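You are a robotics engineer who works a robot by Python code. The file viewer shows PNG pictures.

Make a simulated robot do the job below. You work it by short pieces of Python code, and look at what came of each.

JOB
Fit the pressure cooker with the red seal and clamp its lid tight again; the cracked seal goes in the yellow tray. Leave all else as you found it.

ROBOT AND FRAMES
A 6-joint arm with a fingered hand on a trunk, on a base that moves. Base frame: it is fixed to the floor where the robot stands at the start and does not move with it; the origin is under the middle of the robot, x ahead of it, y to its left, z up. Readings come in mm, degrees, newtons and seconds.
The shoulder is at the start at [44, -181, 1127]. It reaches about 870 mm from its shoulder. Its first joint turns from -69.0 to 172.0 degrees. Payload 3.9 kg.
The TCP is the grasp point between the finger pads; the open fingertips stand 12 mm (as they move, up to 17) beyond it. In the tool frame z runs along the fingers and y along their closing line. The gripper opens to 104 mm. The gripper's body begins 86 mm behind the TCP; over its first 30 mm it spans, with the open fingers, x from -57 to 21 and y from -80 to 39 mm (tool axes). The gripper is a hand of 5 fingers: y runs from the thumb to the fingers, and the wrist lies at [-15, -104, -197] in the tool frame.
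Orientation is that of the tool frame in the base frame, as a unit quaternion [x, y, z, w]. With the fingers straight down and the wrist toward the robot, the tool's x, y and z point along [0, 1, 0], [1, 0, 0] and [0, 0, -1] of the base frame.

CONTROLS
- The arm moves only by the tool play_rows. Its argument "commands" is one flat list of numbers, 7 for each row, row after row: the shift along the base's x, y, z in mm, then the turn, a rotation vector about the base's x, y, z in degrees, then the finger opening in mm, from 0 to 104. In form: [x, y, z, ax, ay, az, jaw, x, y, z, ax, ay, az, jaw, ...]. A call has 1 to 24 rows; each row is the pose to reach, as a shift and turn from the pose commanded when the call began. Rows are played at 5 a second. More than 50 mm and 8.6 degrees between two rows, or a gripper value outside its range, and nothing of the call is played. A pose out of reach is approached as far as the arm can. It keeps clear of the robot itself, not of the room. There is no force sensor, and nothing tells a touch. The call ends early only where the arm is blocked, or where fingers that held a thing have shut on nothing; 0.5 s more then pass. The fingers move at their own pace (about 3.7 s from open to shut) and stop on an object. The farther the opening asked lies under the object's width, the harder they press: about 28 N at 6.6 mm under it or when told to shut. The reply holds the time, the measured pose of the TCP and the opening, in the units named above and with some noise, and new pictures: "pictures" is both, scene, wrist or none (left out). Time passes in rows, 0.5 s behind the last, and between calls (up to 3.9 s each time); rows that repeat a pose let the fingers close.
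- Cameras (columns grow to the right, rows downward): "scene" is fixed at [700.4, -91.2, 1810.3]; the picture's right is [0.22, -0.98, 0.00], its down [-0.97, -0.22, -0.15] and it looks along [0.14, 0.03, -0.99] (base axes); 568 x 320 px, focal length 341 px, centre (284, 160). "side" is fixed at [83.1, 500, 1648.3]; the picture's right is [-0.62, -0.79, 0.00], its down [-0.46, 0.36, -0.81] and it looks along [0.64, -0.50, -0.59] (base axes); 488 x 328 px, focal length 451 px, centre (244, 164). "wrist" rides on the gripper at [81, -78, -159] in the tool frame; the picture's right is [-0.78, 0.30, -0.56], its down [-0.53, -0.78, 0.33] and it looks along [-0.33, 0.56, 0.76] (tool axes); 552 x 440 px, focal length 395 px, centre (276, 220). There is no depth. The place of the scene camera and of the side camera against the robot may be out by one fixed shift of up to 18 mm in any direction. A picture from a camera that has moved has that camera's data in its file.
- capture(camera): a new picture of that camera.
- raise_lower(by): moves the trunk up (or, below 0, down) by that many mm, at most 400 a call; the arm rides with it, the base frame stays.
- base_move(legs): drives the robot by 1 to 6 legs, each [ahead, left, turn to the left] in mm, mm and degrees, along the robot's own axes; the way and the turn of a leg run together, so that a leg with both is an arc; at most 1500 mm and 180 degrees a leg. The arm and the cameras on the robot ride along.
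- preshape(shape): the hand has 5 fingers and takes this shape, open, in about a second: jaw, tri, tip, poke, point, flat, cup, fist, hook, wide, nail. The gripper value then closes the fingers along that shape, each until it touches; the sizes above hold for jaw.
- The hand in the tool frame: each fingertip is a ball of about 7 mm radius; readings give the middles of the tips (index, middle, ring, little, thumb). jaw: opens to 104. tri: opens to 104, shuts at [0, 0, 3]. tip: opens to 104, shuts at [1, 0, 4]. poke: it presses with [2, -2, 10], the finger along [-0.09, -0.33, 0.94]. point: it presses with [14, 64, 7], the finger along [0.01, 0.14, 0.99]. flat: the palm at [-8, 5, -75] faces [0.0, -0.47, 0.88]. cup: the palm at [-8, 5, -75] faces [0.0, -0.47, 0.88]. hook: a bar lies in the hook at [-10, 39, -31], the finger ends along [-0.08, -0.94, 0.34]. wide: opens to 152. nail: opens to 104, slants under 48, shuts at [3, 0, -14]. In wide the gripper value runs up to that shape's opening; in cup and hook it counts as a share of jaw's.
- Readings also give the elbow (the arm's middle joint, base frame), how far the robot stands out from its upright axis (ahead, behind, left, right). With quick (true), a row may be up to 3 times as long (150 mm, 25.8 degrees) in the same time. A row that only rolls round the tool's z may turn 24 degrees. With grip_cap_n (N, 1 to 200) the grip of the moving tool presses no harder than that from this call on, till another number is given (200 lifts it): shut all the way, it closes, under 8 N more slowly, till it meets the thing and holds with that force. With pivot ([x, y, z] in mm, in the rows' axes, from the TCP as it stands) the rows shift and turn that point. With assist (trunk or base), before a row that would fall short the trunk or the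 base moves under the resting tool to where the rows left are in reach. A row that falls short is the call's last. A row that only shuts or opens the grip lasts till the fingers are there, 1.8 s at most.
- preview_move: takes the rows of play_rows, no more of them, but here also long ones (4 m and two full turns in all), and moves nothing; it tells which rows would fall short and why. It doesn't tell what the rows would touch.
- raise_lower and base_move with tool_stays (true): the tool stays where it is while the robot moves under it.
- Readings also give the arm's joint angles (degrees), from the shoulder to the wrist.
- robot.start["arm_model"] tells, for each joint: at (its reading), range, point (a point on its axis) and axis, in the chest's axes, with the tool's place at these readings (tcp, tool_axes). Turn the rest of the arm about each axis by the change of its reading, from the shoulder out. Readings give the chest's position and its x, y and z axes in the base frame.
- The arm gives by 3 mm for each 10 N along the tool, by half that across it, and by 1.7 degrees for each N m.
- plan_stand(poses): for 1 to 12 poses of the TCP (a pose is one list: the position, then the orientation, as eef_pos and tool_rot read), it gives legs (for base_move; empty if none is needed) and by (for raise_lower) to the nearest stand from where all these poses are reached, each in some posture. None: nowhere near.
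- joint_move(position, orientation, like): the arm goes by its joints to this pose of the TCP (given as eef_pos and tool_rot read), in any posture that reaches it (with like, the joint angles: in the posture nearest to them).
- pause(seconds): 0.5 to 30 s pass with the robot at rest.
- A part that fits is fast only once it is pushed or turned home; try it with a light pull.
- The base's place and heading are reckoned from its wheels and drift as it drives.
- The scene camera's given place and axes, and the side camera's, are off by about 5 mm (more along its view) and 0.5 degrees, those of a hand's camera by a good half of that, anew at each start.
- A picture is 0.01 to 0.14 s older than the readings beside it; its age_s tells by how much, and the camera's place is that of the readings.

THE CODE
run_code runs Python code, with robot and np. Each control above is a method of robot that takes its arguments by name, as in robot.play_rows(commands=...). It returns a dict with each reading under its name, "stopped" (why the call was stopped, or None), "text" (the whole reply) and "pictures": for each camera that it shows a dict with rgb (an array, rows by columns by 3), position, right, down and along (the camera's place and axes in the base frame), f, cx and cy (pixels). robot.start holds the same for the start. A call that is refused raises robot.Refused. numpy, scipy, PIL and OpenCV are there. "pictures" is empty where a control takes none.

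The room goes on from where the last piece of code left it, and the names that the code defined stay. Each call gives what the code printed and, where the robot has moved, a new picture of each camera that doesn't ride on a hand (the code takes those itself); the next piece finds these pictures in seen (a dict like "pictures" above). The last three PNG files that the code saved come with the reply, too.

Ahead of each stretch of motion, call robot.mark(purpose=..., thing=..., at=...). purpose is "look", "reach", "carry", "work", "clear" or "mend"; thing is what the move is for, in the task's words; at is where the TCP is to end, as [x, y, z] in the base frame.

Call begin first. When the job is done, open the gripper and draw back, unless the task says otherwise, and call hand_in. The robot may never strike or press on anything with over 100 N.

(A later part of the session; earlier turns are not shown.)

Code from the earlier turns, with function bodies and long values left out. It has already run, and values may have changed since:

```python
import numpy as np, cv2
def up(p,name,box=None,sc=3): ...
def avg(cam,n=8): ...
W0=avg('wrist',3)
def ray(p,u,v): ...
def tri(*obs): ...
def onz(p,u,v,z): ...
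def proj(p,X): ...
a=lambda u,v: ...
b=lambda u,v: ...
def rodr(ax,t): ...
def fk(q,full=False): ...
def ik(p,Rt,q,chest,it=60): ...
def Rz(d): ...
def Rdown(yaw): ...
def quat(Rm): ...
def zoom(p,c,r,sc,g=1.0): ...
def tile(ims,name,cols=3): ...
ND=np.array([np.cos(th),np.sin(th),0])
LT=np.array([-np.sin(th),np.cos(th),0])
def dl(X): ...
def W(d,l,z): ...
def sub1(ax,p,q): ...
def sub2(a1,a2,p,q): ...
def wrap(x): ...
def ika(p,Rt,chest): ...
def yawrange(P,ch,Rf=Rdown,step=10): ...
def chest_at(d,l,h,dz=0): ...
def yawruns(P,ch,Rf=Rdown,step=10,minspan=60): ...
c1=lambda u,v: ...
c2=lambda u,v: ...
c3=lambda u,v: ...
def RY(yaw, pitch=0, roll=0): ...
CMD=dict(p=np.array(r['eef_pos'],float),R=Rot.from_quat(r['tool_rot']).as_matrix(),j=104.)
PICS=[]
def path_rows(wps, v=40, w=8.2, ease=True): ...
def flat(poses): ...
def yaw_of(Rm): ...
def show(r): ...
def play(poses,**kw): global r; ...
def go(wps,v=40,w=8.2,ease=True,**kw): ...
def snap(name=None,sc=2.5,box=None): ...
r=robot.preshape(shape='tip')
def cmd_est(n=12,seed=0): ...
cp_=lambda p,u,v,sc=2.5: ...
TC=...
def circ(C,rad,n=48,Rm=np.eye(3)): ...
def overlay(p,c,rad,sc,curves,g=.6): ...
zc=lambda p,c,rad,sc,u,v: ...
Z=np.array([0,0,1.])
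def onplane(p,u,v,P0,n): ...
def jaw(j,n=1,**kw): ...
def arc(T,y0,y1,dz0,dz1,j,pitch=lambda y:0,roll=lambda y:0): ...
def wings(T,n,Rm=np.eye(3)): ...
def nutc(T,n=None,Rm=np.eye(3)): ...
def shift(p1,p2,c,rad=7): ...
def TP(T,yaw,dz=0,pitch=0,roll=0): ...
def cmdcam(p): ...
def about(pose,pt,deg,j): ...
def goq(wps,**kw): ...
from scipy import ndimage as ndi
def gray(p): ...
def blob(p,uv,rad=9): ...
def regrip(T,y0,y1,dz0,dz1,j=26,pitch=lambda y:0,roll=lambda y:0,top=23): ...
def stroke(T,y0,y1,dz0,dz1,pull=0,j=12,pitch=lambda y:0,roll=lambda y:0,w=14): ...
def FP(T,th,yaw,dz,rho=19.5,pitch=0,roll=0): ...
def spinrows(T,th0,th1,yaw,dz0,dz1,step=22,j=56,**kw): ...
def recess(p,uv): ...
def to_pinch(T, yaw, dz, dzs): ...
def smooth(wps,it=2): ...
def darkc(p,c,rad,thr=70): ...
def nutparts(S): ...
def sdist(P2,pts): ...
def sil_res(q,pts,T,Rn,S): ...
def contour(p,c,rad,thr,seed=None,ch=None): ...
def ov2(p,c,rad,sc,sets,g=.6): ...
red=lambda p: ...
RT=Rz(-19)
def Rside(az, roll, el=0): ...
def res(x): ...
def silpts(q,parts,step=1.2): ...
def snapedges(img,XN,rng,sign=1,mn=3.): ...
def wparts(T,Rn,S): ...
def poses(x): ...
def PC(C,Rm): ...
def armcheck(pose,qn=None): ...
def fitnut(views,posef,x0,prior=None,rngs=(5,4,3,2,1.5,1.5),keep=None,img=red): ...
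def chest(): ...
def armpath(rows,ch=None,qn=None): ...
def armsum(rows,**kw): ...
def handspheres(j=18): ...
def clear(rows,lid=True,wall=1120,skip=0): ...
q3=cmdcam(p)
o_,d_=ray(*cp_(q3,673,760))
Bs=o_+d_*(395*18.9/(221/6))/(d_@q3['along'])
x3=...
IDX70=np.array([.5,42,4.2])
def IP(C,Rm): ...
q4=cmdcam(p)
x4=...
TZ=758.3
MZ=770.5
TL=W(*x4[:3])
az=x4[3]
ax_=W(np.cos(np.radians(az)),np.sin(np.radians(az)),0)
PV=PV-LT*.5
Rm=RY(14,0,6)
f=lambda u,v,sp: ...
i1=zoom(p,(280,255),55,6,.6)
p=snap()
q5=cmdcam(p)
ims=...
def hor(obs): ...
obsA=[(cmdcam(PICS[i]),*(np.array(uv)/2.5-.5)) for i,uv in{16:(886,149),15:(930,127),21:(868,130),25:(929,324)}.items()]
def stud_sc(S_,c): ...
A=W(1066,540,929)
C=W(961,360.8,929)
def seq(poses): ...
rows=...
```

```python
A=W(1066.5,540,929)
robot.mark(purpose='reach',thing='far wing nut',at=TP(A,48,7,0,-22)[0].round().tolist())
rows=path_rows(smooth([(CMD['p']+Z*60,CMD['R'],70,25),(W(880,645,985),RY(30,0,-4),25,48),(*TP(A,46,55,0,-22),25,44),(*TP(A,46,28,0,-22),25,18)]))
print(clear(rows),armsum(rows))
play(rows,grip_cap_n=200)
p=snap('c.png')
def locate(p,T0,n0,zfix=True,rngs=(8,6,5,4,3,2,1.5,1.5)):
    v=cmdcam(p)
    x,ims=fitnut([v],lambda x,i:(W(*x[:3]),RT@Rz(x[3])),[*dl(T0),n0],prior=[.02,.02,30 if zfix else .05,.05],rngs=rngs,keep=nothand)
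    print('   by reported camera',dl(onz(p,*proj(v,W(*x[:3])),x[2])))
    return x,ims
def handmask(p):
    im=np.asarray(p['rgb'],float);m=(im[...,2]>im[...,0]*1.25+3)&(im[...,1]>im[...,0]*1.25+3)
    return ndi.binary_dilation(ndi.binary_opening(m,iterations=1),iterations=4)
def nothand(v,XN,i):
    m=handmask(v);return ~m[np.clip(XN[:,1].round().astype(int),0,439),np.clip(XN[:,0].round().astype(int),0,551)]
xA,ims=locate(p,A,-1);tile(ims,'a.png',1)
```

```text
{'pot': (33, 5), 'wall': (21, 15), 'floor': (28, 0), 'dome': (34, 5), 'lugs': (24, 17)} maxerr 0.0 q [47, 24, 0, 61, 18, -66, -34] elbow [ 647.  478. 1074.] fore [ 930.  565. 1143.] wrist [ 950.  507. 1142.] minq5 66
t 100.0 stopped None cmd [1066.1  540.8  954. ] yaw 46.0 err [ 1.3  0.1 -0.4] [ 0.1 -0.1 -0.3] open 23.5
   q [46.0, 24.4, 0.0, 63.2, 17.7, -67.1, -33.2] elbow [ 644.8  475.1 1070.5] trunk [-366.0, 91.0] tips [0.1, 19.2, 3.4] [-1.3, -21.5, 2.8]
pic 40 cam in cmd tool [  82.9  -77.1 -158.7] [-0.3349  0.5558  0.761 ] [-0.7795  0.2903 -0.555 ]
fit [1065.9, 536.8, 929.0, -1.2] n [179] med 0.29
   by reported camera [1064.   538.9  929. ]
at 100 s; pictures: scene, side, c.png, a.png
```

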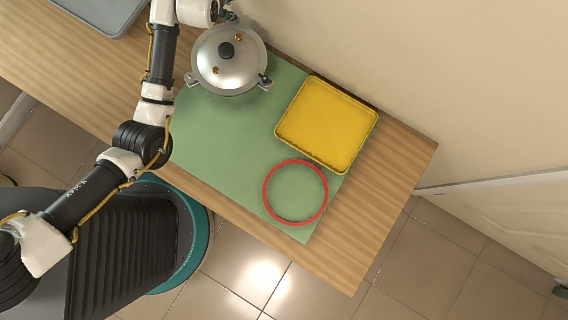

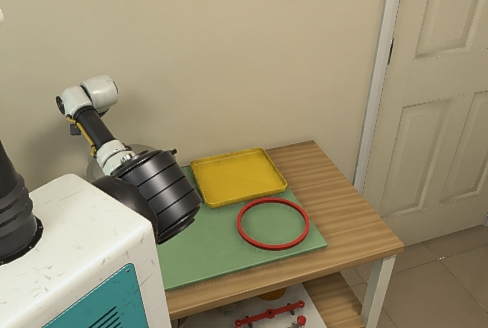

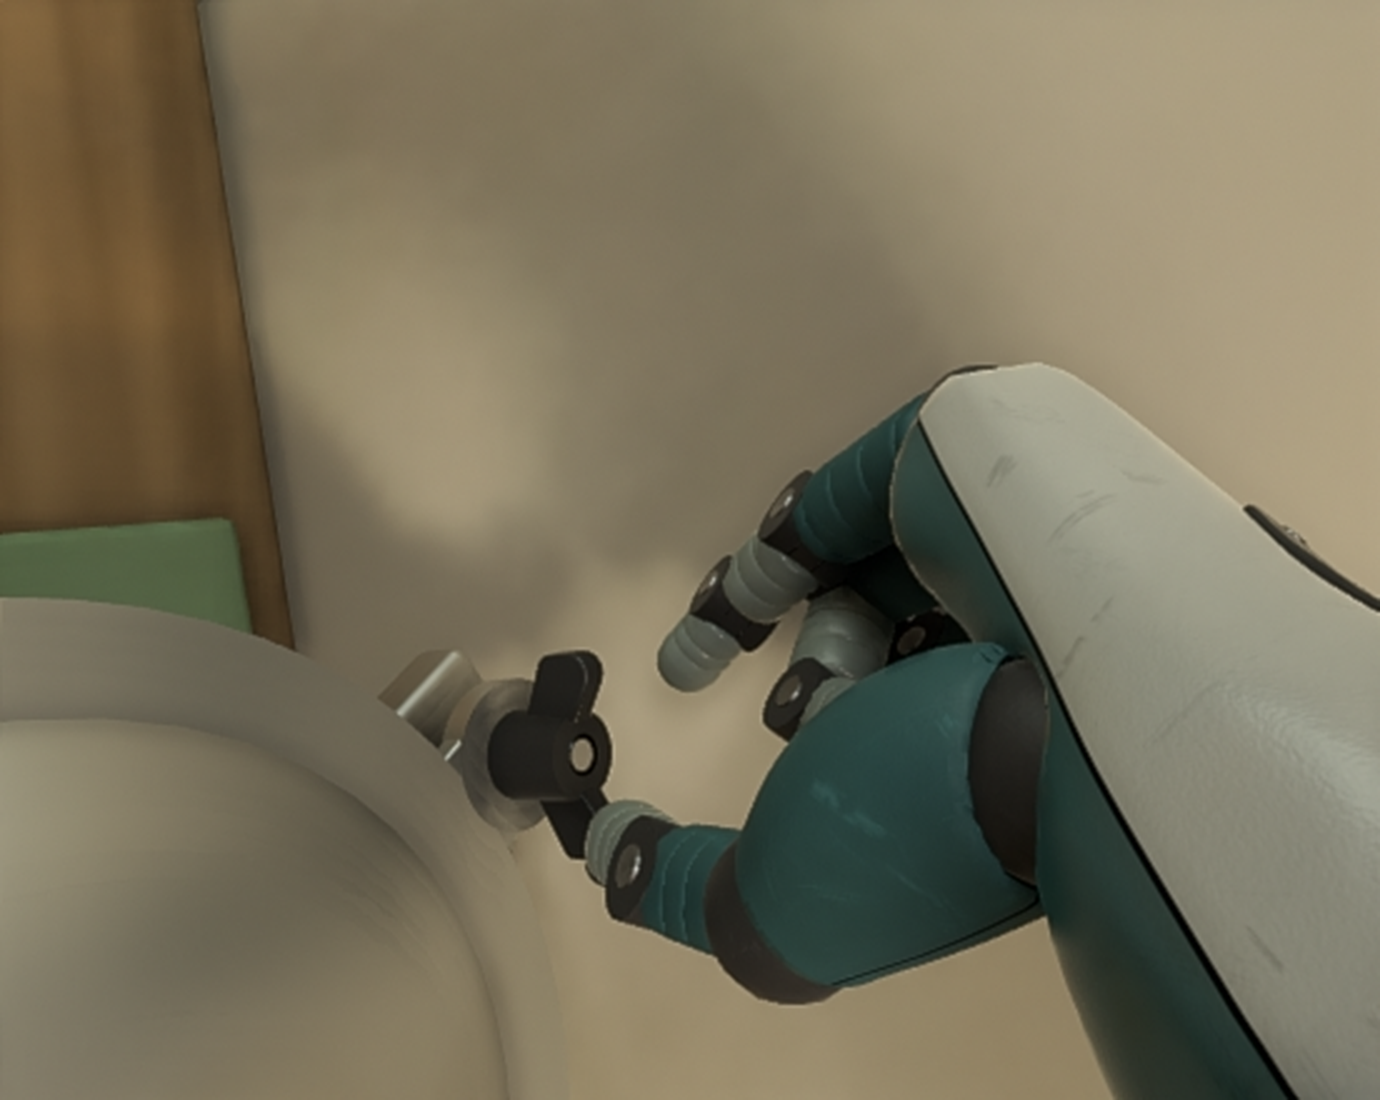

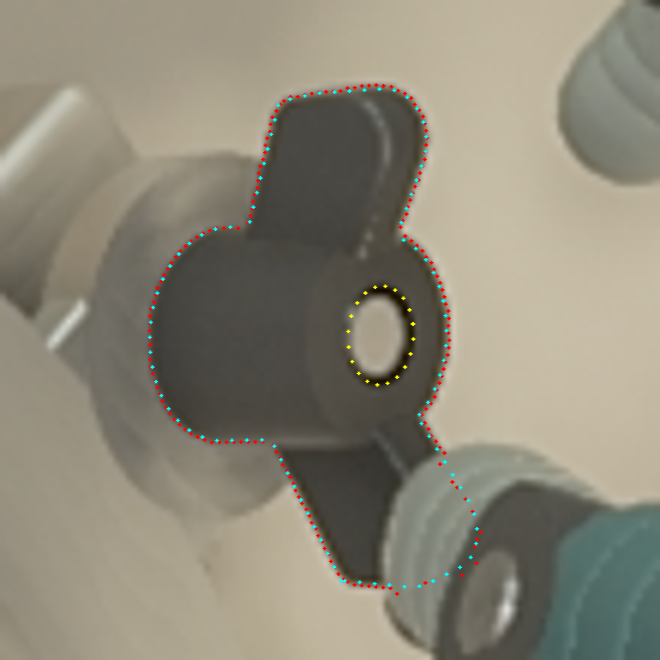

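```python
TC['position']=TC['position']+TC['right']*.6
A=W(1066,536.6,929)
def hx(y):return W(-np.sin(np.radians(y)),np.cos(np.radians(y)),0)
def KP(T,y,dz,roll,off):return TP(T+hx(y)*off,y,dz,0,roll)
P62=KP(A,62,6,-22,-1.2)
robot.mark(purpose='work',thing='far wing nut',at=P62[0].round().tolist())
rows=path_rows([(*KP(A,46,8,-22,-1.2),25,10),(*KP(A,54,6,-22,-1.2),25),(*P62,25),about(P62,[0,19,3.9],7,25),about(P62,[0,19,3.9],15,25)],w=6)
print(clear(rows));play(rows)
p=snap('c.png')
xA,ims=locate(p,A,10);tile(ims,'a.png',1)
```

```text
{'pot': (11, 5), 'wall': (15, 15), 'floor': (148, 0), 'dome': (16, 6), 'lugs': (10, 0)}
t 102.3 stopped None cmd [1070.9  534.6  932. ] yaw 77.0 err [-1.4  1.1  1.9] [ 0.5  0.2 -0.7] open 27.7
   q [54.0, 30.4, 0.0, 46.5, 45.7, -69.9, -75.1] elbow [ 671.7  451.9 1110.7] trunk [-366.0, 91.0] tips [0.1, 19.2, 3.4] [7.5, -20.1, 2.1]
pic 41 cam in cmd tool [  84.   -77.3 -160.4] [-0.3374  0.5506  0.7635] [-0.7832  0.2858 -0.5522]
fit [1069.8, 536.8, 929.0, 2.9] n [171] med 0.1
   by reported camera [1065.5  536.4  929. ]
at 102 s; pictures: scene, side, c.png, a.png
```

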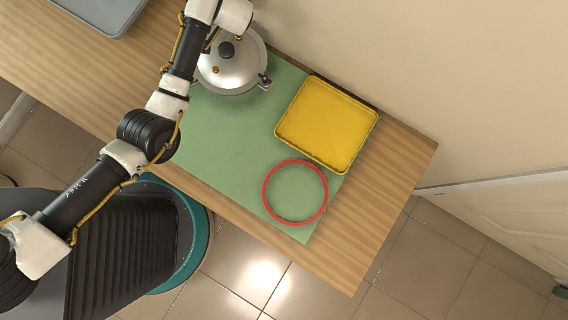

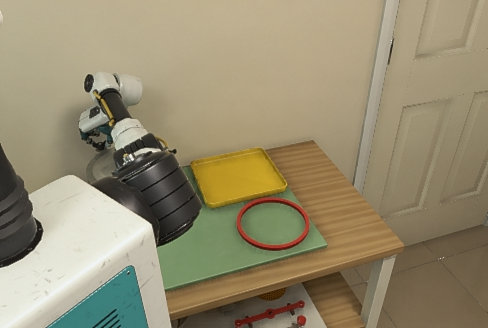

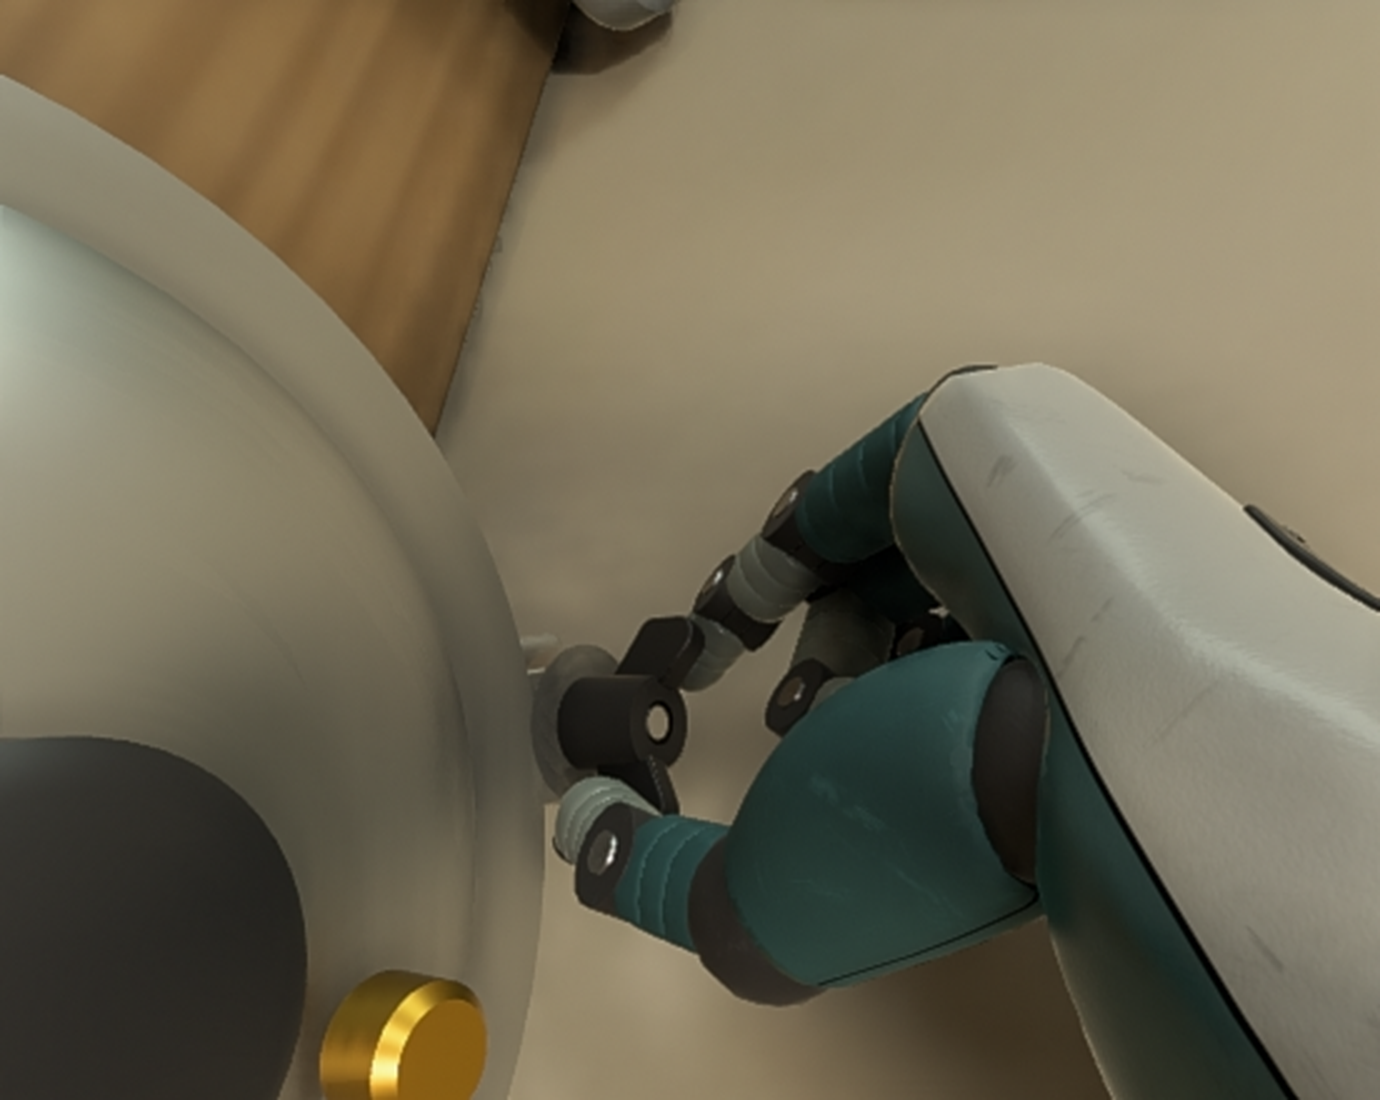

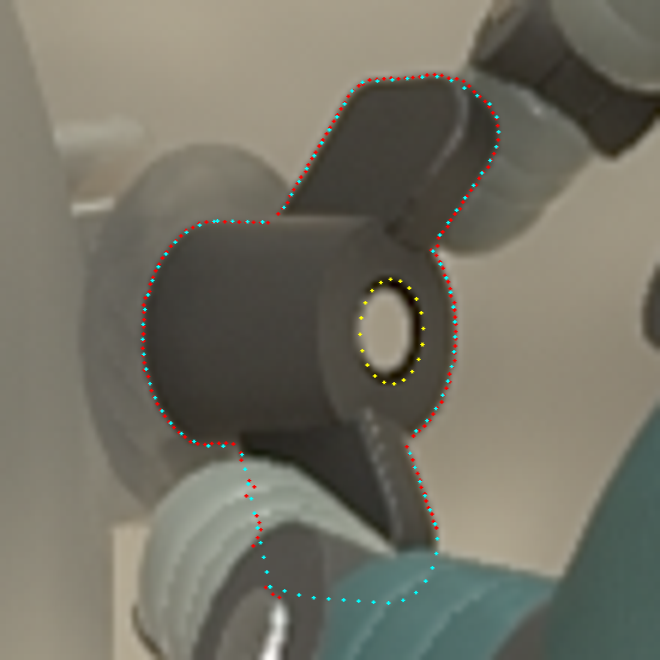

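```python
p=snap()
xA,ims=locate(p,A+ND*3,10);tile(ims,'a.png',1)
```

```text
pic 42 cam in cmd tool [  84.   -77.3 -160.4] [-0.3374  0.5506  0.7635] [-0.7832  0.2858 -0.5522]
fit [1069.8, 536.8, 929.0, 2.8] n [171] med 0.1
   by reported camera [1065.5  536.4  929. ]
at 102 s; pictures: a.png
```

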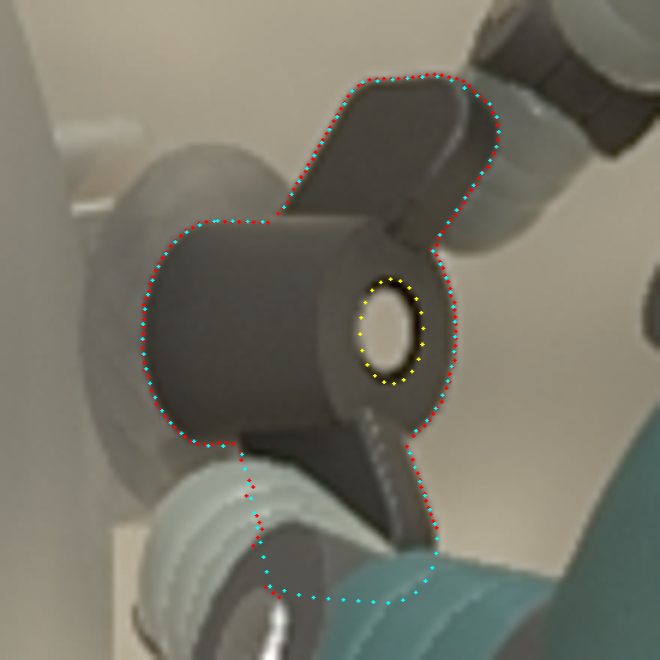

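```python
go([about((CMD['p'],CMD['R']),[0,-10,3],7,25)],w=3.5)
p=snap()
xA,ims=locate(p,A,20,rngs=(12,10,8,6,5,4,3,2,1.5));tile(ims,'a.png',1)
```

```text
t 103.7 stopped None cmd [1069.7  534.7  932. ] yaw 84.0 err [ 1.2 -0.1  1.5] [ 0.5  0.  -0.3] open 22.9
   q [60.2, 30.7, 0.0, 36.4, 48.8, -71.8, -87.2] elbow [ 685.5  462.1 1139.7] trunk [-366.0, 91.0] tips [0.7, 17.2, 4.5] [7.9, -20.2, 2.9]
pic 43 cam in cmd tool [  79.7  -78.8 -159.9] [-0.3357  0.556   0.7604] [-0.7815  0.2863 -0.5543]
fit [1067.2, 537.0, 929.0, 12.6] n [170] med 0.11
   by reported camera [1068.4  536.2  929. ]
at 104 s; pictures: scene, side, a.png
```

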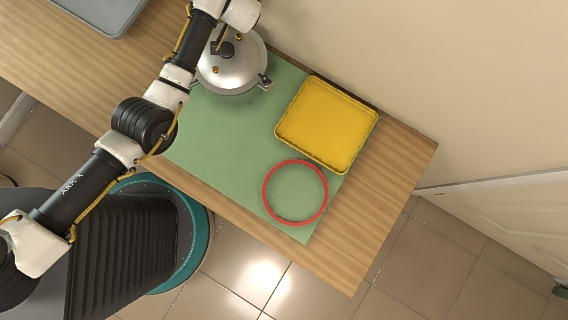

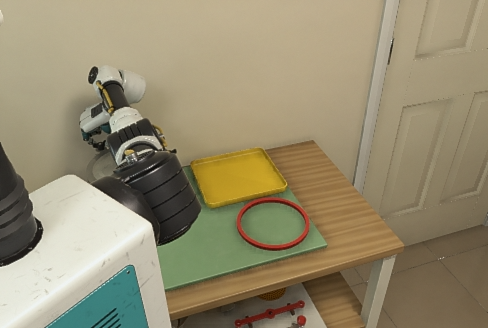

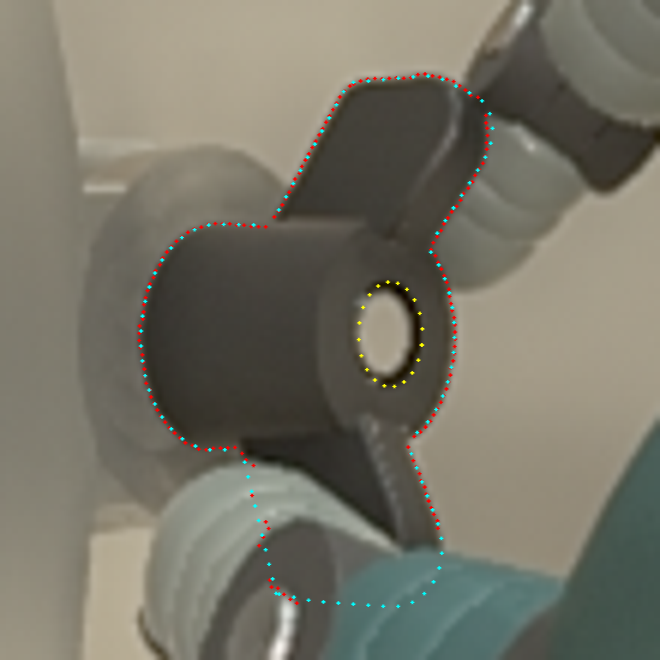

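```python
p=snap();xA,ims=locate(p,A,20,rngs=(12,10,8,6,5,4,3,2,1.5))
if xA[3]<25:
    print(dl(KP(A,84,6,-22,-4.8)[0]))
    rows=path_rows([(*KP(A,92,6,-25,-4.2),25),(*KP(A,102,6,-29,-3.6),25)],w=5)
    print(clear(rows),armsum(rows));play(rows)
    p=snap();xA,ims=locate(p,A,40,rngs=(12,10,8,6,5,4,3,2,1.5))
tile(ims,'a.png',1)
```

```text
pic 44 cam in cmd tool [  79.7  -78.8 -159.9] [-0.3357  0.556   0.7604] [-0.7815  0.2863 -0.5543]
fit [1067.1, 537.0, 929.0, 12.5] n [172] med 0.11
   by reported camera [1068.4  536.2  929. ]
[1069.9  536.5  932. ]
{'pot': (13, 5), 'wall': (18, 15), 'floor': (148, 0), 'dome': (26, 6), 'lugs': (10, 0)} maxerr 13.5 q [74, 31, 0, 10, 53, -72, -121] elbow [ 701.  470. 1210.] fore [1001.  468. 1156.] wrist [ 998.  424. 1113.] minq5 69
Traceback (most recent call last):
  File "code61", line 6, in <module>
    print(clear(rows),armsum(rows));play(rows)
                                    ~~~~^^^^^^
  File "code15", line 38, in play
    if not pv.startswith('every row is in reach'): raise RuntimeError(pv)
                                                   ^^^^^^^^^^^^^^^^^^^^^^
RuntimeError: would fall short: row 4, 5 (row 4: the arm is stretched; short by 1.0 mm and 4.0 degrees; the last pose is in reach with the trunk moved by -50.0 mm; with assist the robot looks for a place from which the rows are in reach)
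fingertips at the last pose, as now bent (base frame): [[1190.0, 177.0, 928.0], [1165.0, 160.0, 986.0], [1176.0, 155.0, 1000.0], [1184.0, 154.0, 1010.0], [1178.0, 141.0, 925.0]]
at 104 s; pictures: scene, side
```

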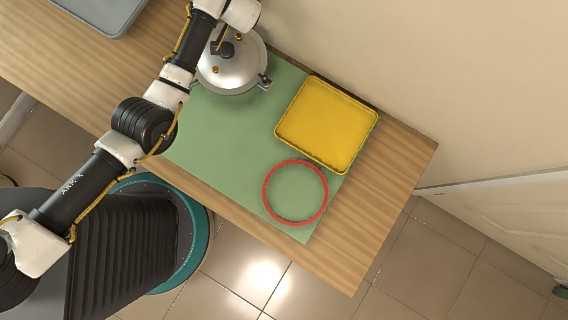

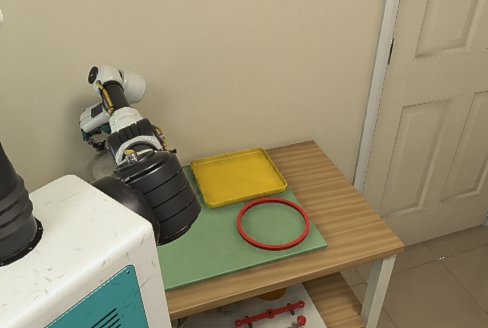

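```python
rows=path_rows([(*KP(A-LT,92,6,-29,-4.6),25),(*KP(A-LT*.5,100,6,-36,-4.4),25)],w=6)
print(clear(rows),armsum(rows));play(rows)
p=snap();xA,ims=locate(p,A,40,rngs=(12,10,8,6,5,4,3,2,1.5))
tile(ims,'a.png',1)
```

```text
{'pot': (13, 5), 'wall': (19, 15), 'floor': (148, 0), 'dome': (26, 6), 'lugs': (10, 0)} maxerr 0.0 q [53, 34, 0, 43, 62, -71, -109] elbow [ 670.  435. 1118.] fore [ 972.  461. 1140.] wrist [ 985.  416. 1100.] minq5 71
t 106.1 stopped None cmd [1068.7  536.9  931.7] yaw 100.0 err [1.2 1.1 0. ] [ 0.4 -0.  -0.3] open 22.8
   q [50.6, 34.4, 0.0, 48.1, 62.4, -71.5, -106.0] elbow [ 666.3  426.  1108.5] trunk [-366.0, 91.0] tips [-0.6, 19.2, 4.5] [0.0, -20.4, 2.5]
pic 45 cam in cmd tool [  80.6  -78.2 -158. ] [-0.3365  0.5554  0.7604] [-0.7795  0.2889 -0.5559]
fit [1071.1, 539.7, 929.0, 53.5] n [164] med 0.31
   by reported camera [1070.3  537.9  929. ]
at 106 s; pictures: scene, side, a.png
```

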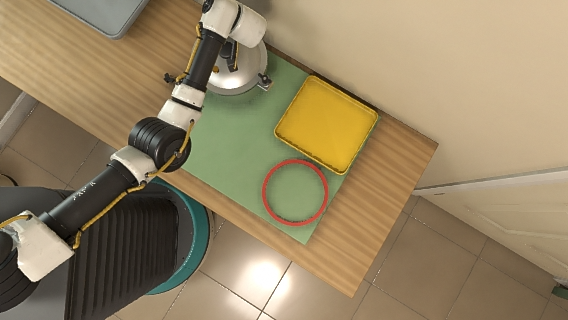

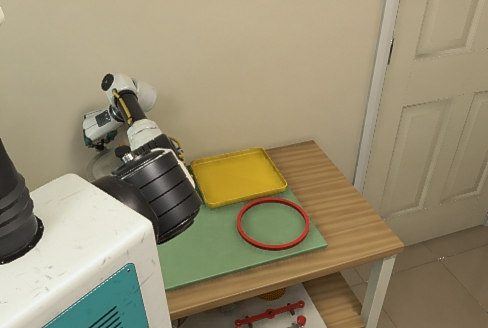

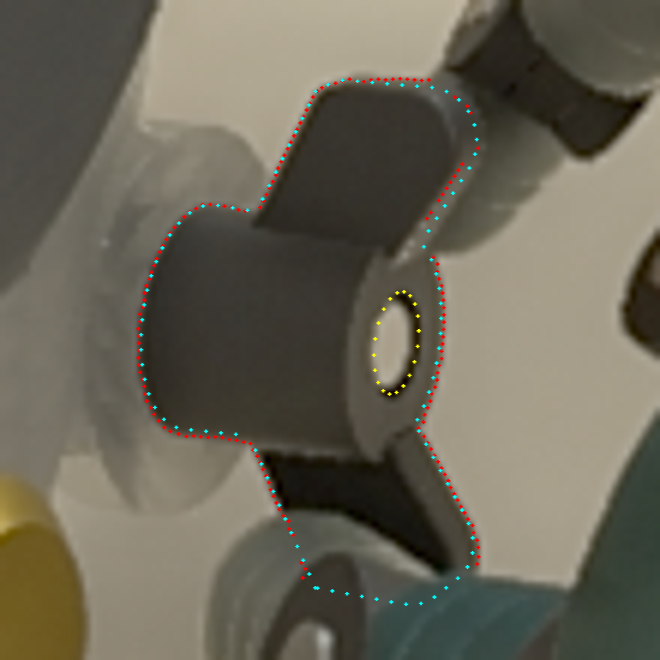

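```python
A=W(1066.3,537,929.5)
robot.mark(purpose='work',thing='far wing nut',at=FP(A,30,-30,5)[0].round().tolist())
wps=[(CMD['p']+Z*20,CMD['R'],25,12),(*TP(A-ND*12,80,32,0,-28),56),(*TP(A-ND*22,20,32,0,-8),56),(*FP(A,45,-26,21),56),(*FP(A,45,-30,15),56,10)]
rows=path_rows(wps,w=16);print(clear(rows),armsum(rows));play(rows,quick=True)
p=snap('c.png');xA,ims=locate(p,A,53);tile(ims,'a.png',1)
print(dl(tri((cmdcam(p),*proj(cmdcam(p),W(*xA[:3]))),(cmdcam(PICS[45]),*proj(cmdcam(PICS[45]),W(1071.1,539.7,929))))[0]))
```

```text
{'pot': (21, 5), 'wall': (21, 2), 'floor': (154, 0), 'dome': (22, 5), 'lugs': (16, 0)} maxerr 0.0 q [55, 13, 0, 45, -21, -76, 53] elbow [ 652.  550. 1096.] fore [ 936.  659. 1115.] wrist [ 952.  607. 1144.] minq5 69
t 108.9 stopped None cmd [1049.5  567.9  947.3] yaw -30.0 err [0.1 1.2 0.2] [-0.2 -0.3 -0.3] open 56.0
   q [54.5, 13.0, 0.0, 46.4, -21.8, -77.0, 53.3] elbow [ 649.3  552.3 1093.6] trunk [-366.0, 91.0] tips [0.1, 34.5, 4.4] [-0.2, -36.0, 2.7]
pic 46 cam in cmd tool [  81.4  -79.2 -156.5] [-0.3373  0.5565  0.7593] [-0.7784  0.2888 -0.5575]
fit [1066.6, 534.7, 929.5, 53.7] n [143] med 0.29
   by reported camera [1064.7  537.8  929.5]
[1066.3  536.4  931.7]
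at 109 s; pictures: scene, side, c.png, a.png
```

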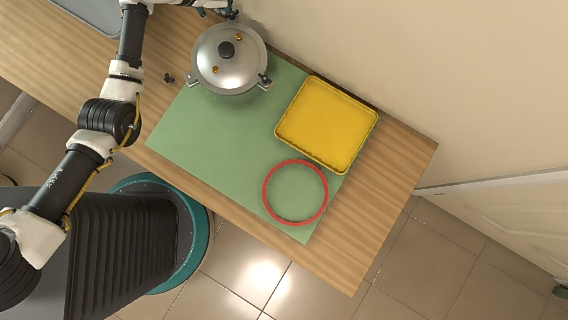

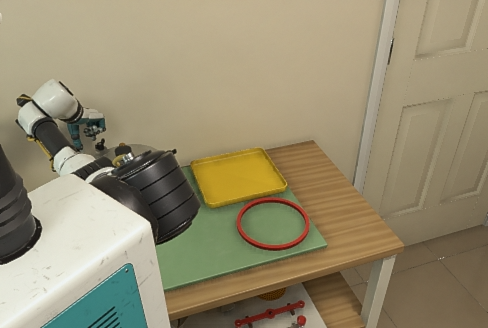

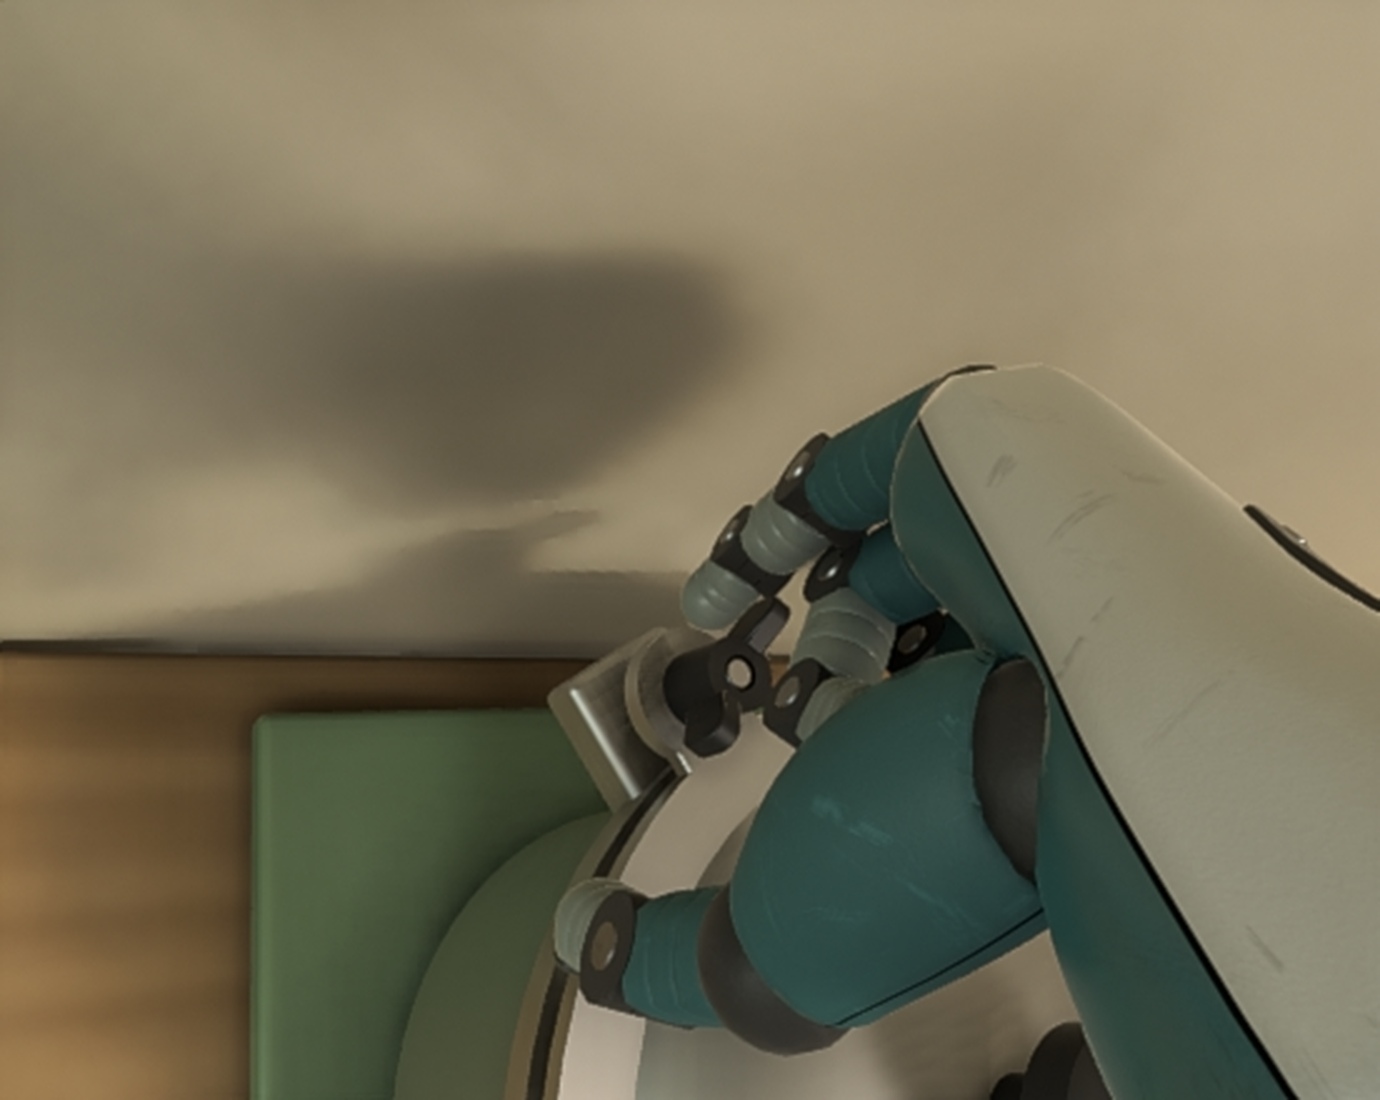

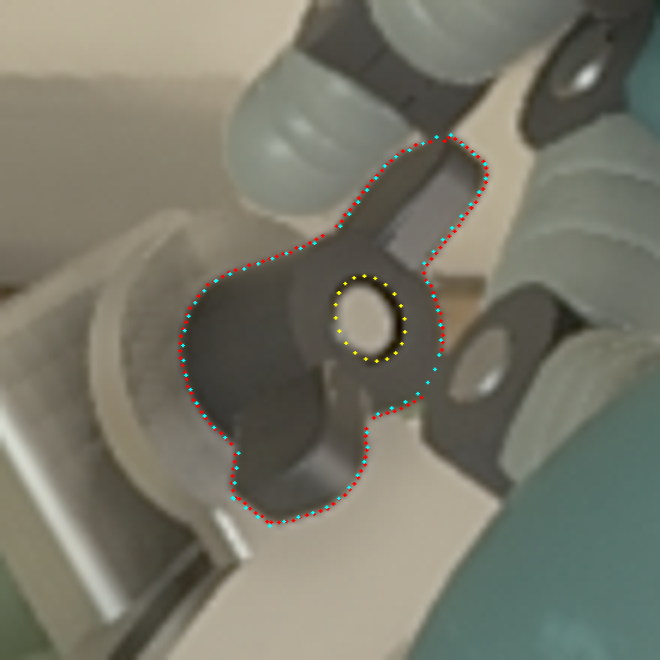

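```python
A=W(1066.2,536.5,930.7)
rows=[(*FP(A,50,-30,7,20.5),56),(*FP(A,65,-30,1,20.5),56)]+spinrows(A,65,1470,-30,.3,5.2,step=30,rho=20.5)+spinrows(A,1470,1838,-30,5.2,5.2,step=28.5,rho=20.5)+to_pinch(A,-30,3.5,5.2)
print(len(rows),clear(rows),armsum(rows));play(rows)
p=snap('c.png');xA,ims=locate(p,A+Z*5.5,-40);tile(ims,'a.png',1)
```

```text
67 {'pot': (10, 5), 'wall': (11, 2), 'floor': (147, 0), 'dome': (6, 5), 'lugs': (9, 0)} maxerr 0.0 q [58, 16, 0, 36, -20, -69, 53] elbow [ 662.  537. 1111.] fore [ 953.  626. 1099.] wrist [ 968.  575. 1129.] minq5 69
t 124.3 stopped None cmd [1066.   535.5  931.3] yaw -30.0 err [-0.4  0.4 -0.3] [-0.2 -0.2 -0.1] open 31.0
   q [55.8, 16.3, 0.0, 39.7, -19.6, -71.1, 52.6] elbow [ 661.3  533.4 1101.3] trunk [-366.0, 91.0] tips [0.3, 25.5, 3.6] [0.2, -25.2, 3.3]
pic 47 cam in cmd tool [  80.7  -78.7 -157.6] [-0.3355  0.557   0.7598] [-0.7771  0.2923 -0.5574]
fit [1066.2, 536.6, 936.2, -45.4] n [184] med 0.27
   by reported camera [1065.2  538.2  936.2]
at 124 s; pictures: scene, side, c.png, a.png
```

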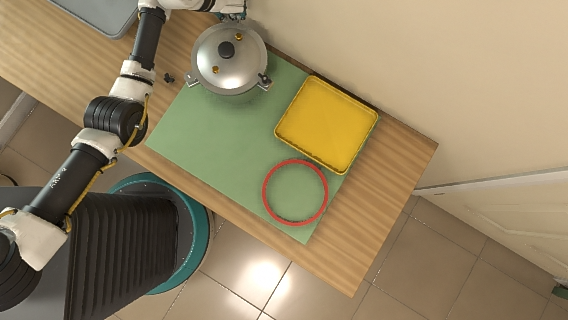

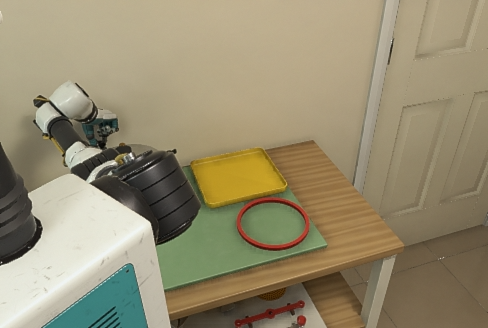

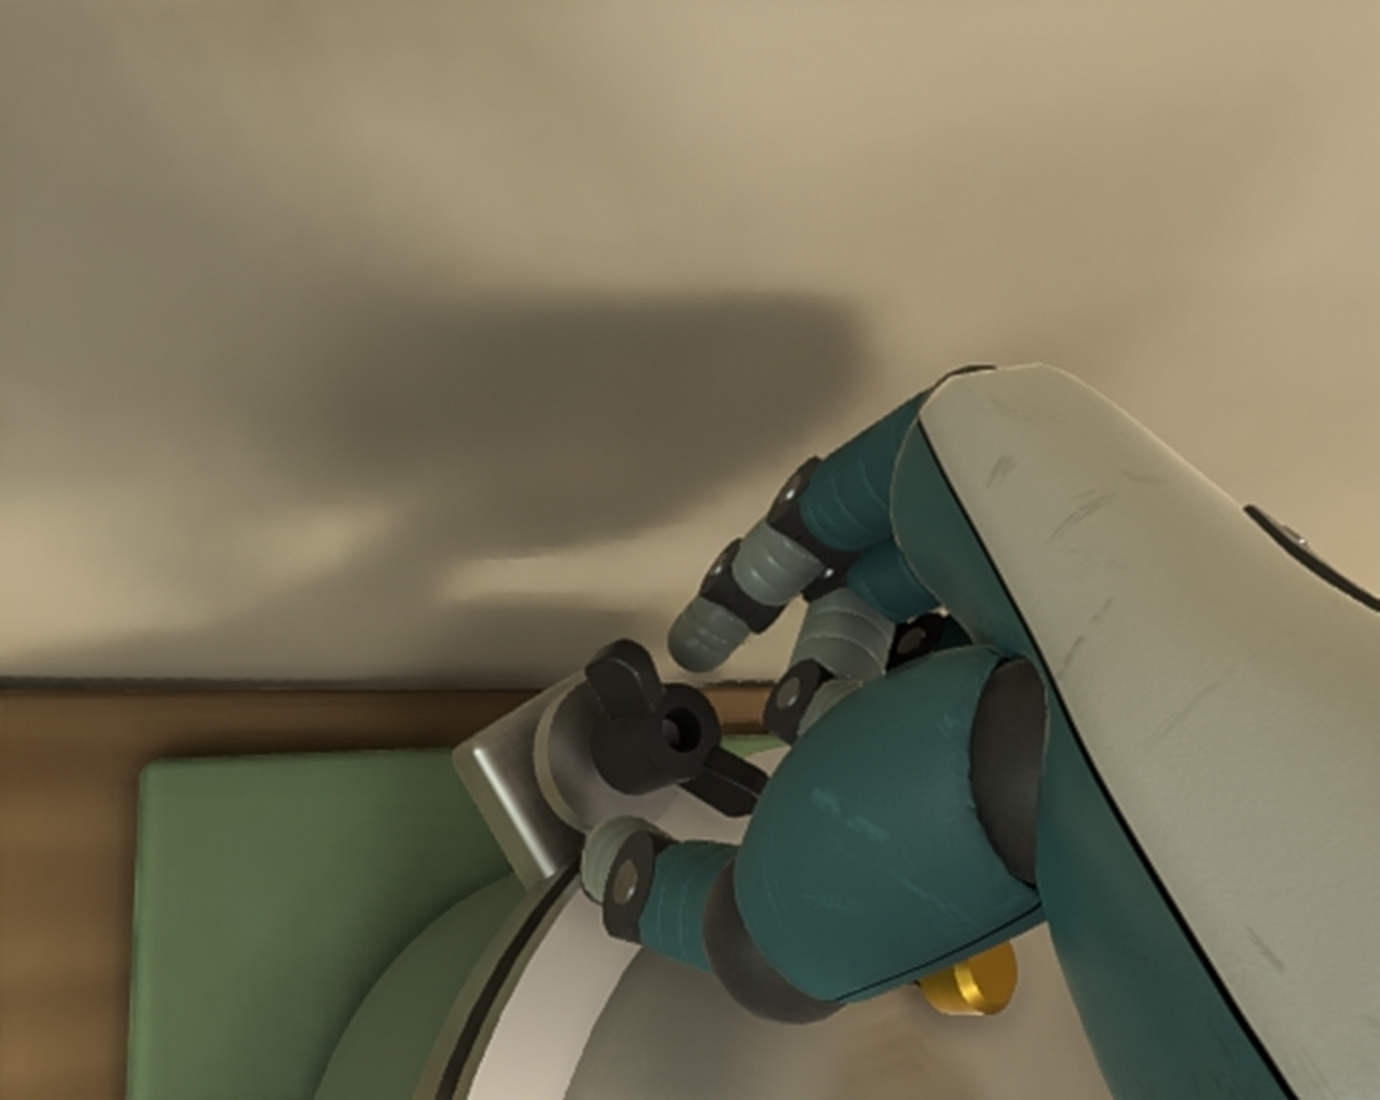

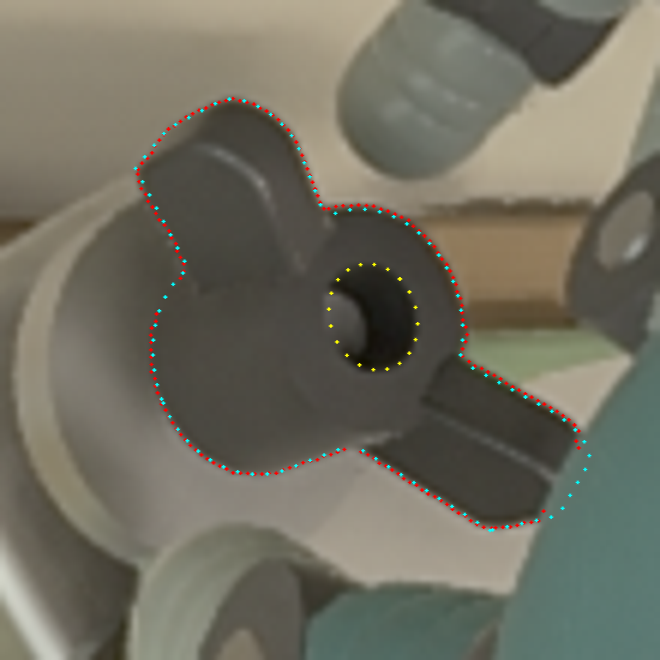

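```python
robot.mark(purpose='reach',thing='far wing nut',at=TP(A,-30,3.5)[0].round().tolist())
play([(*TP(A,-30,3.5),0)]*3,grip_cap_n=12)
p=snap();i1=zoom(p,(265,292),55,6,.6)
PA=W(765,572,MZ+18.8)
robot.mark(purpose='carry',thing='far wing nut',at=TP(PA,15,-2)[0].round().tolist())
go([(*TP(A,-22,8),0,4),(*TP(A,-18,20),0,8),(*TP(A,-18,34),0,14)],w=5)
p=snap('c.png');print(r['fingertips'])
tile([i1,zoom(p,(265,292),55,6,.6)],'a.png',2)
```

```text
t 126.5 stopped None cmd [1066.3  536.1  931.3] yaw -30.0 err [-0.3 -0.5 -0.2] [-0.3 -0.2 -0. ] open 11.7
   q [55.8, 16.3, 0.0, 39.8, -19.6, -71.1, 52.6] elbow [ 658.1  537.2 1104.6] trunk [-366.0, 91.0] tips [1.3, 12.0, 3.6] [-0.2, -15.6, 2.0]
pic 48 cam in cmd tool [  79.8  -78.3 -157.6] [-0.335   0.558   0.7593] [-0.7771  0.2922 -0.5575]
t 128.4 stopped None cmd [1066.4  536.1  961.8] yaw -18.0 err [ 0.7  0.2 -0.9] [ 0.1 -0.4 -0.3] open 13.0
   q [53.7, 18.6, 0.0, 50.2, -11.0, -73.6, 38.0] elbow [ 656.3  520.9 1097.4] trunk [-366.0, 91.0] tips [1.4, 10.9, 3.8] [-0.2, -15.6, 2.0]
pic 49 cam in cmd tool [  80.7  -79.4 -157.1] [-0.3347  0.5581  0.7593] [-0.7797  0.2885 -0.5558]
[[1.4, 10.9, 3.8], [-8.2, -2.7, -58.9], [-24.7, -3.3, -66.2], [-37.0, -5.0, -70.9], [-0.2, -15.6, 2.0]]
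at 128 s; pictures: scene, side, c.png, a.png
```

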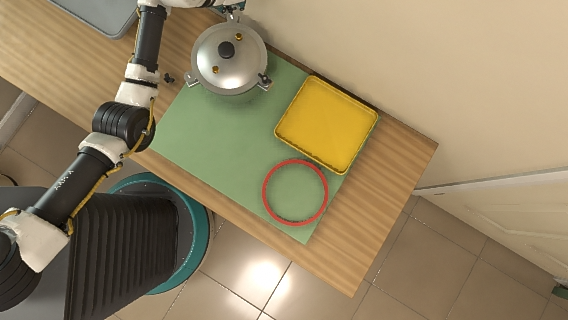

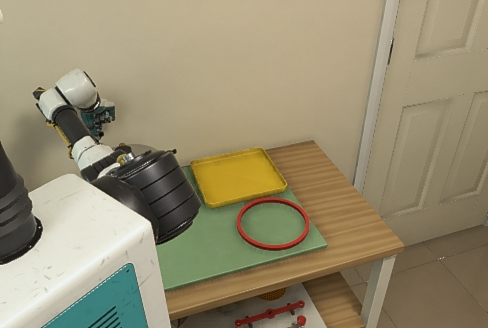

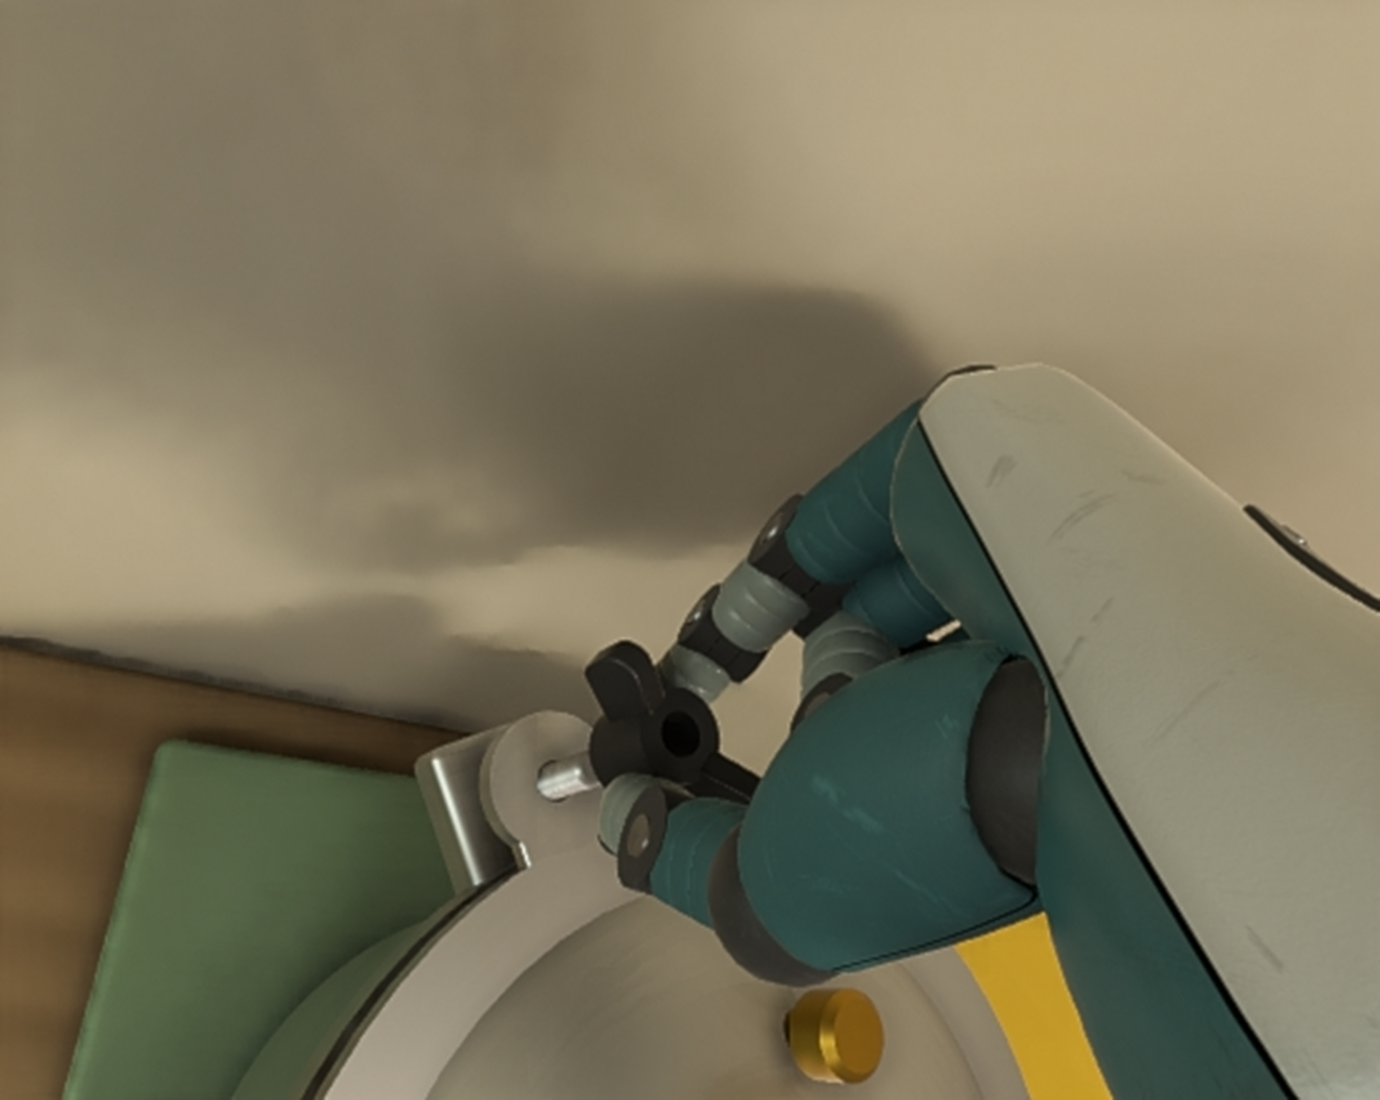

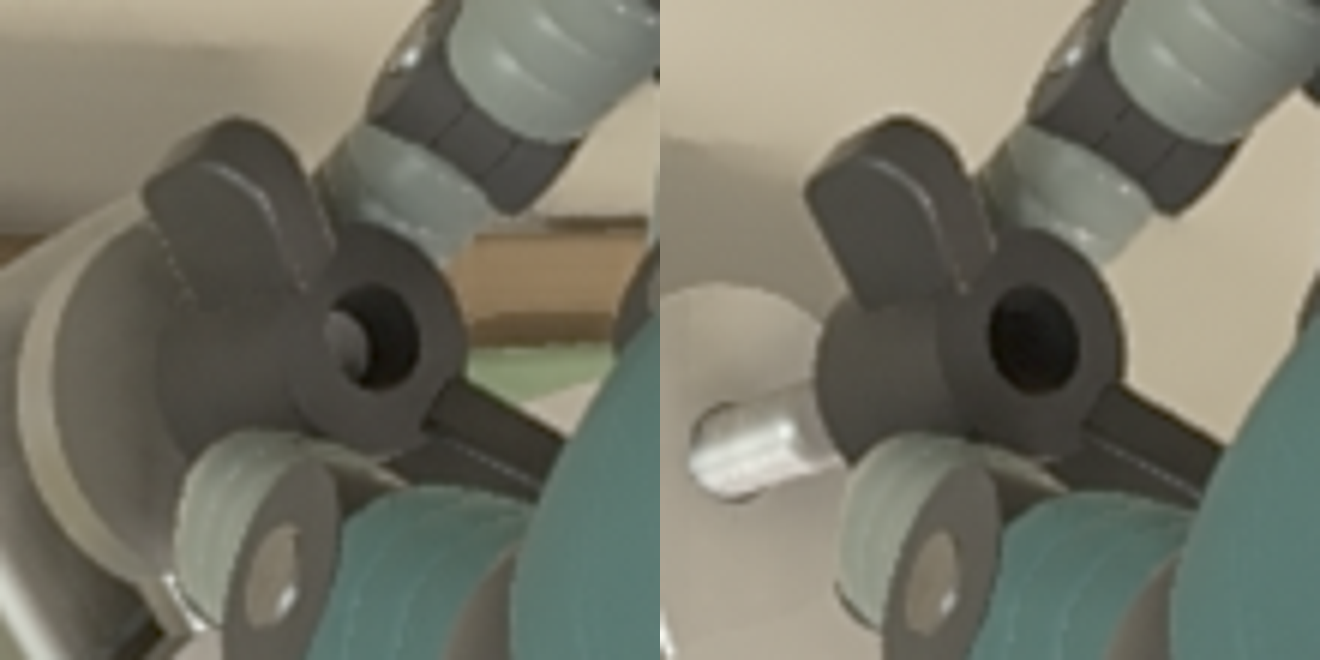

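```python
PA=W(985,662,758.8+18.8)
robot.mark(purpose='carry',thing='far wing nut',at=TP(PA,8,-2)[0].round().tolist())
rows=path_rows(smooth([(W(995,672,965),RY(0),0,26),(*TP(PA,8,50),0,30),(*TP(PA,8,10),0,16)])+[(*TP(PA,8,-3),0,5)])
print(len(rows),clear(rows),armsum(rows));play(rows)
p=snap('c.png')
tile([zoom(PICS[-2],(265,292),55,6,.6),zoom(p,(265,292),55,6,.6)],'a.png',2)
```

```text
17 {'pot': (19, 23), 'wall': (18, 3), 'floor': (0, 0), 'dome': (45, 23), 'lugs': (40, 0)} maxerr 0.0 q [39, 7, 0, 44, -10, -48, 25] elbow [ 589.  555. 1022.] fore [856. 685. 953.] wrist [884. 632. 969.] minq5 48
t 132.9 stopped None cmd [985.3 661.7 771.7] yaw 8.0 err [-0.6  1.1  1.3] [ 0.2 -0.3 -0.4] open 12.8
   q [38.4, 6.6, 0.0, 46.3, -9.8, -48.8, 25.5] elbow [ 585.8  553.9 1018. ] trunk [-366.0, 91.0] tips [1.4, 10.9, 3.8] [-0.2, -15.6, 2.0]
pic 50 cam in cmd tool [  80.6  -79.9 -158.7] [-0.3343  0.5564  0.7608] [-0.7788  0.2915 -0.5553]
at 133 s; pictures: scene, side, c.png, a.png
```

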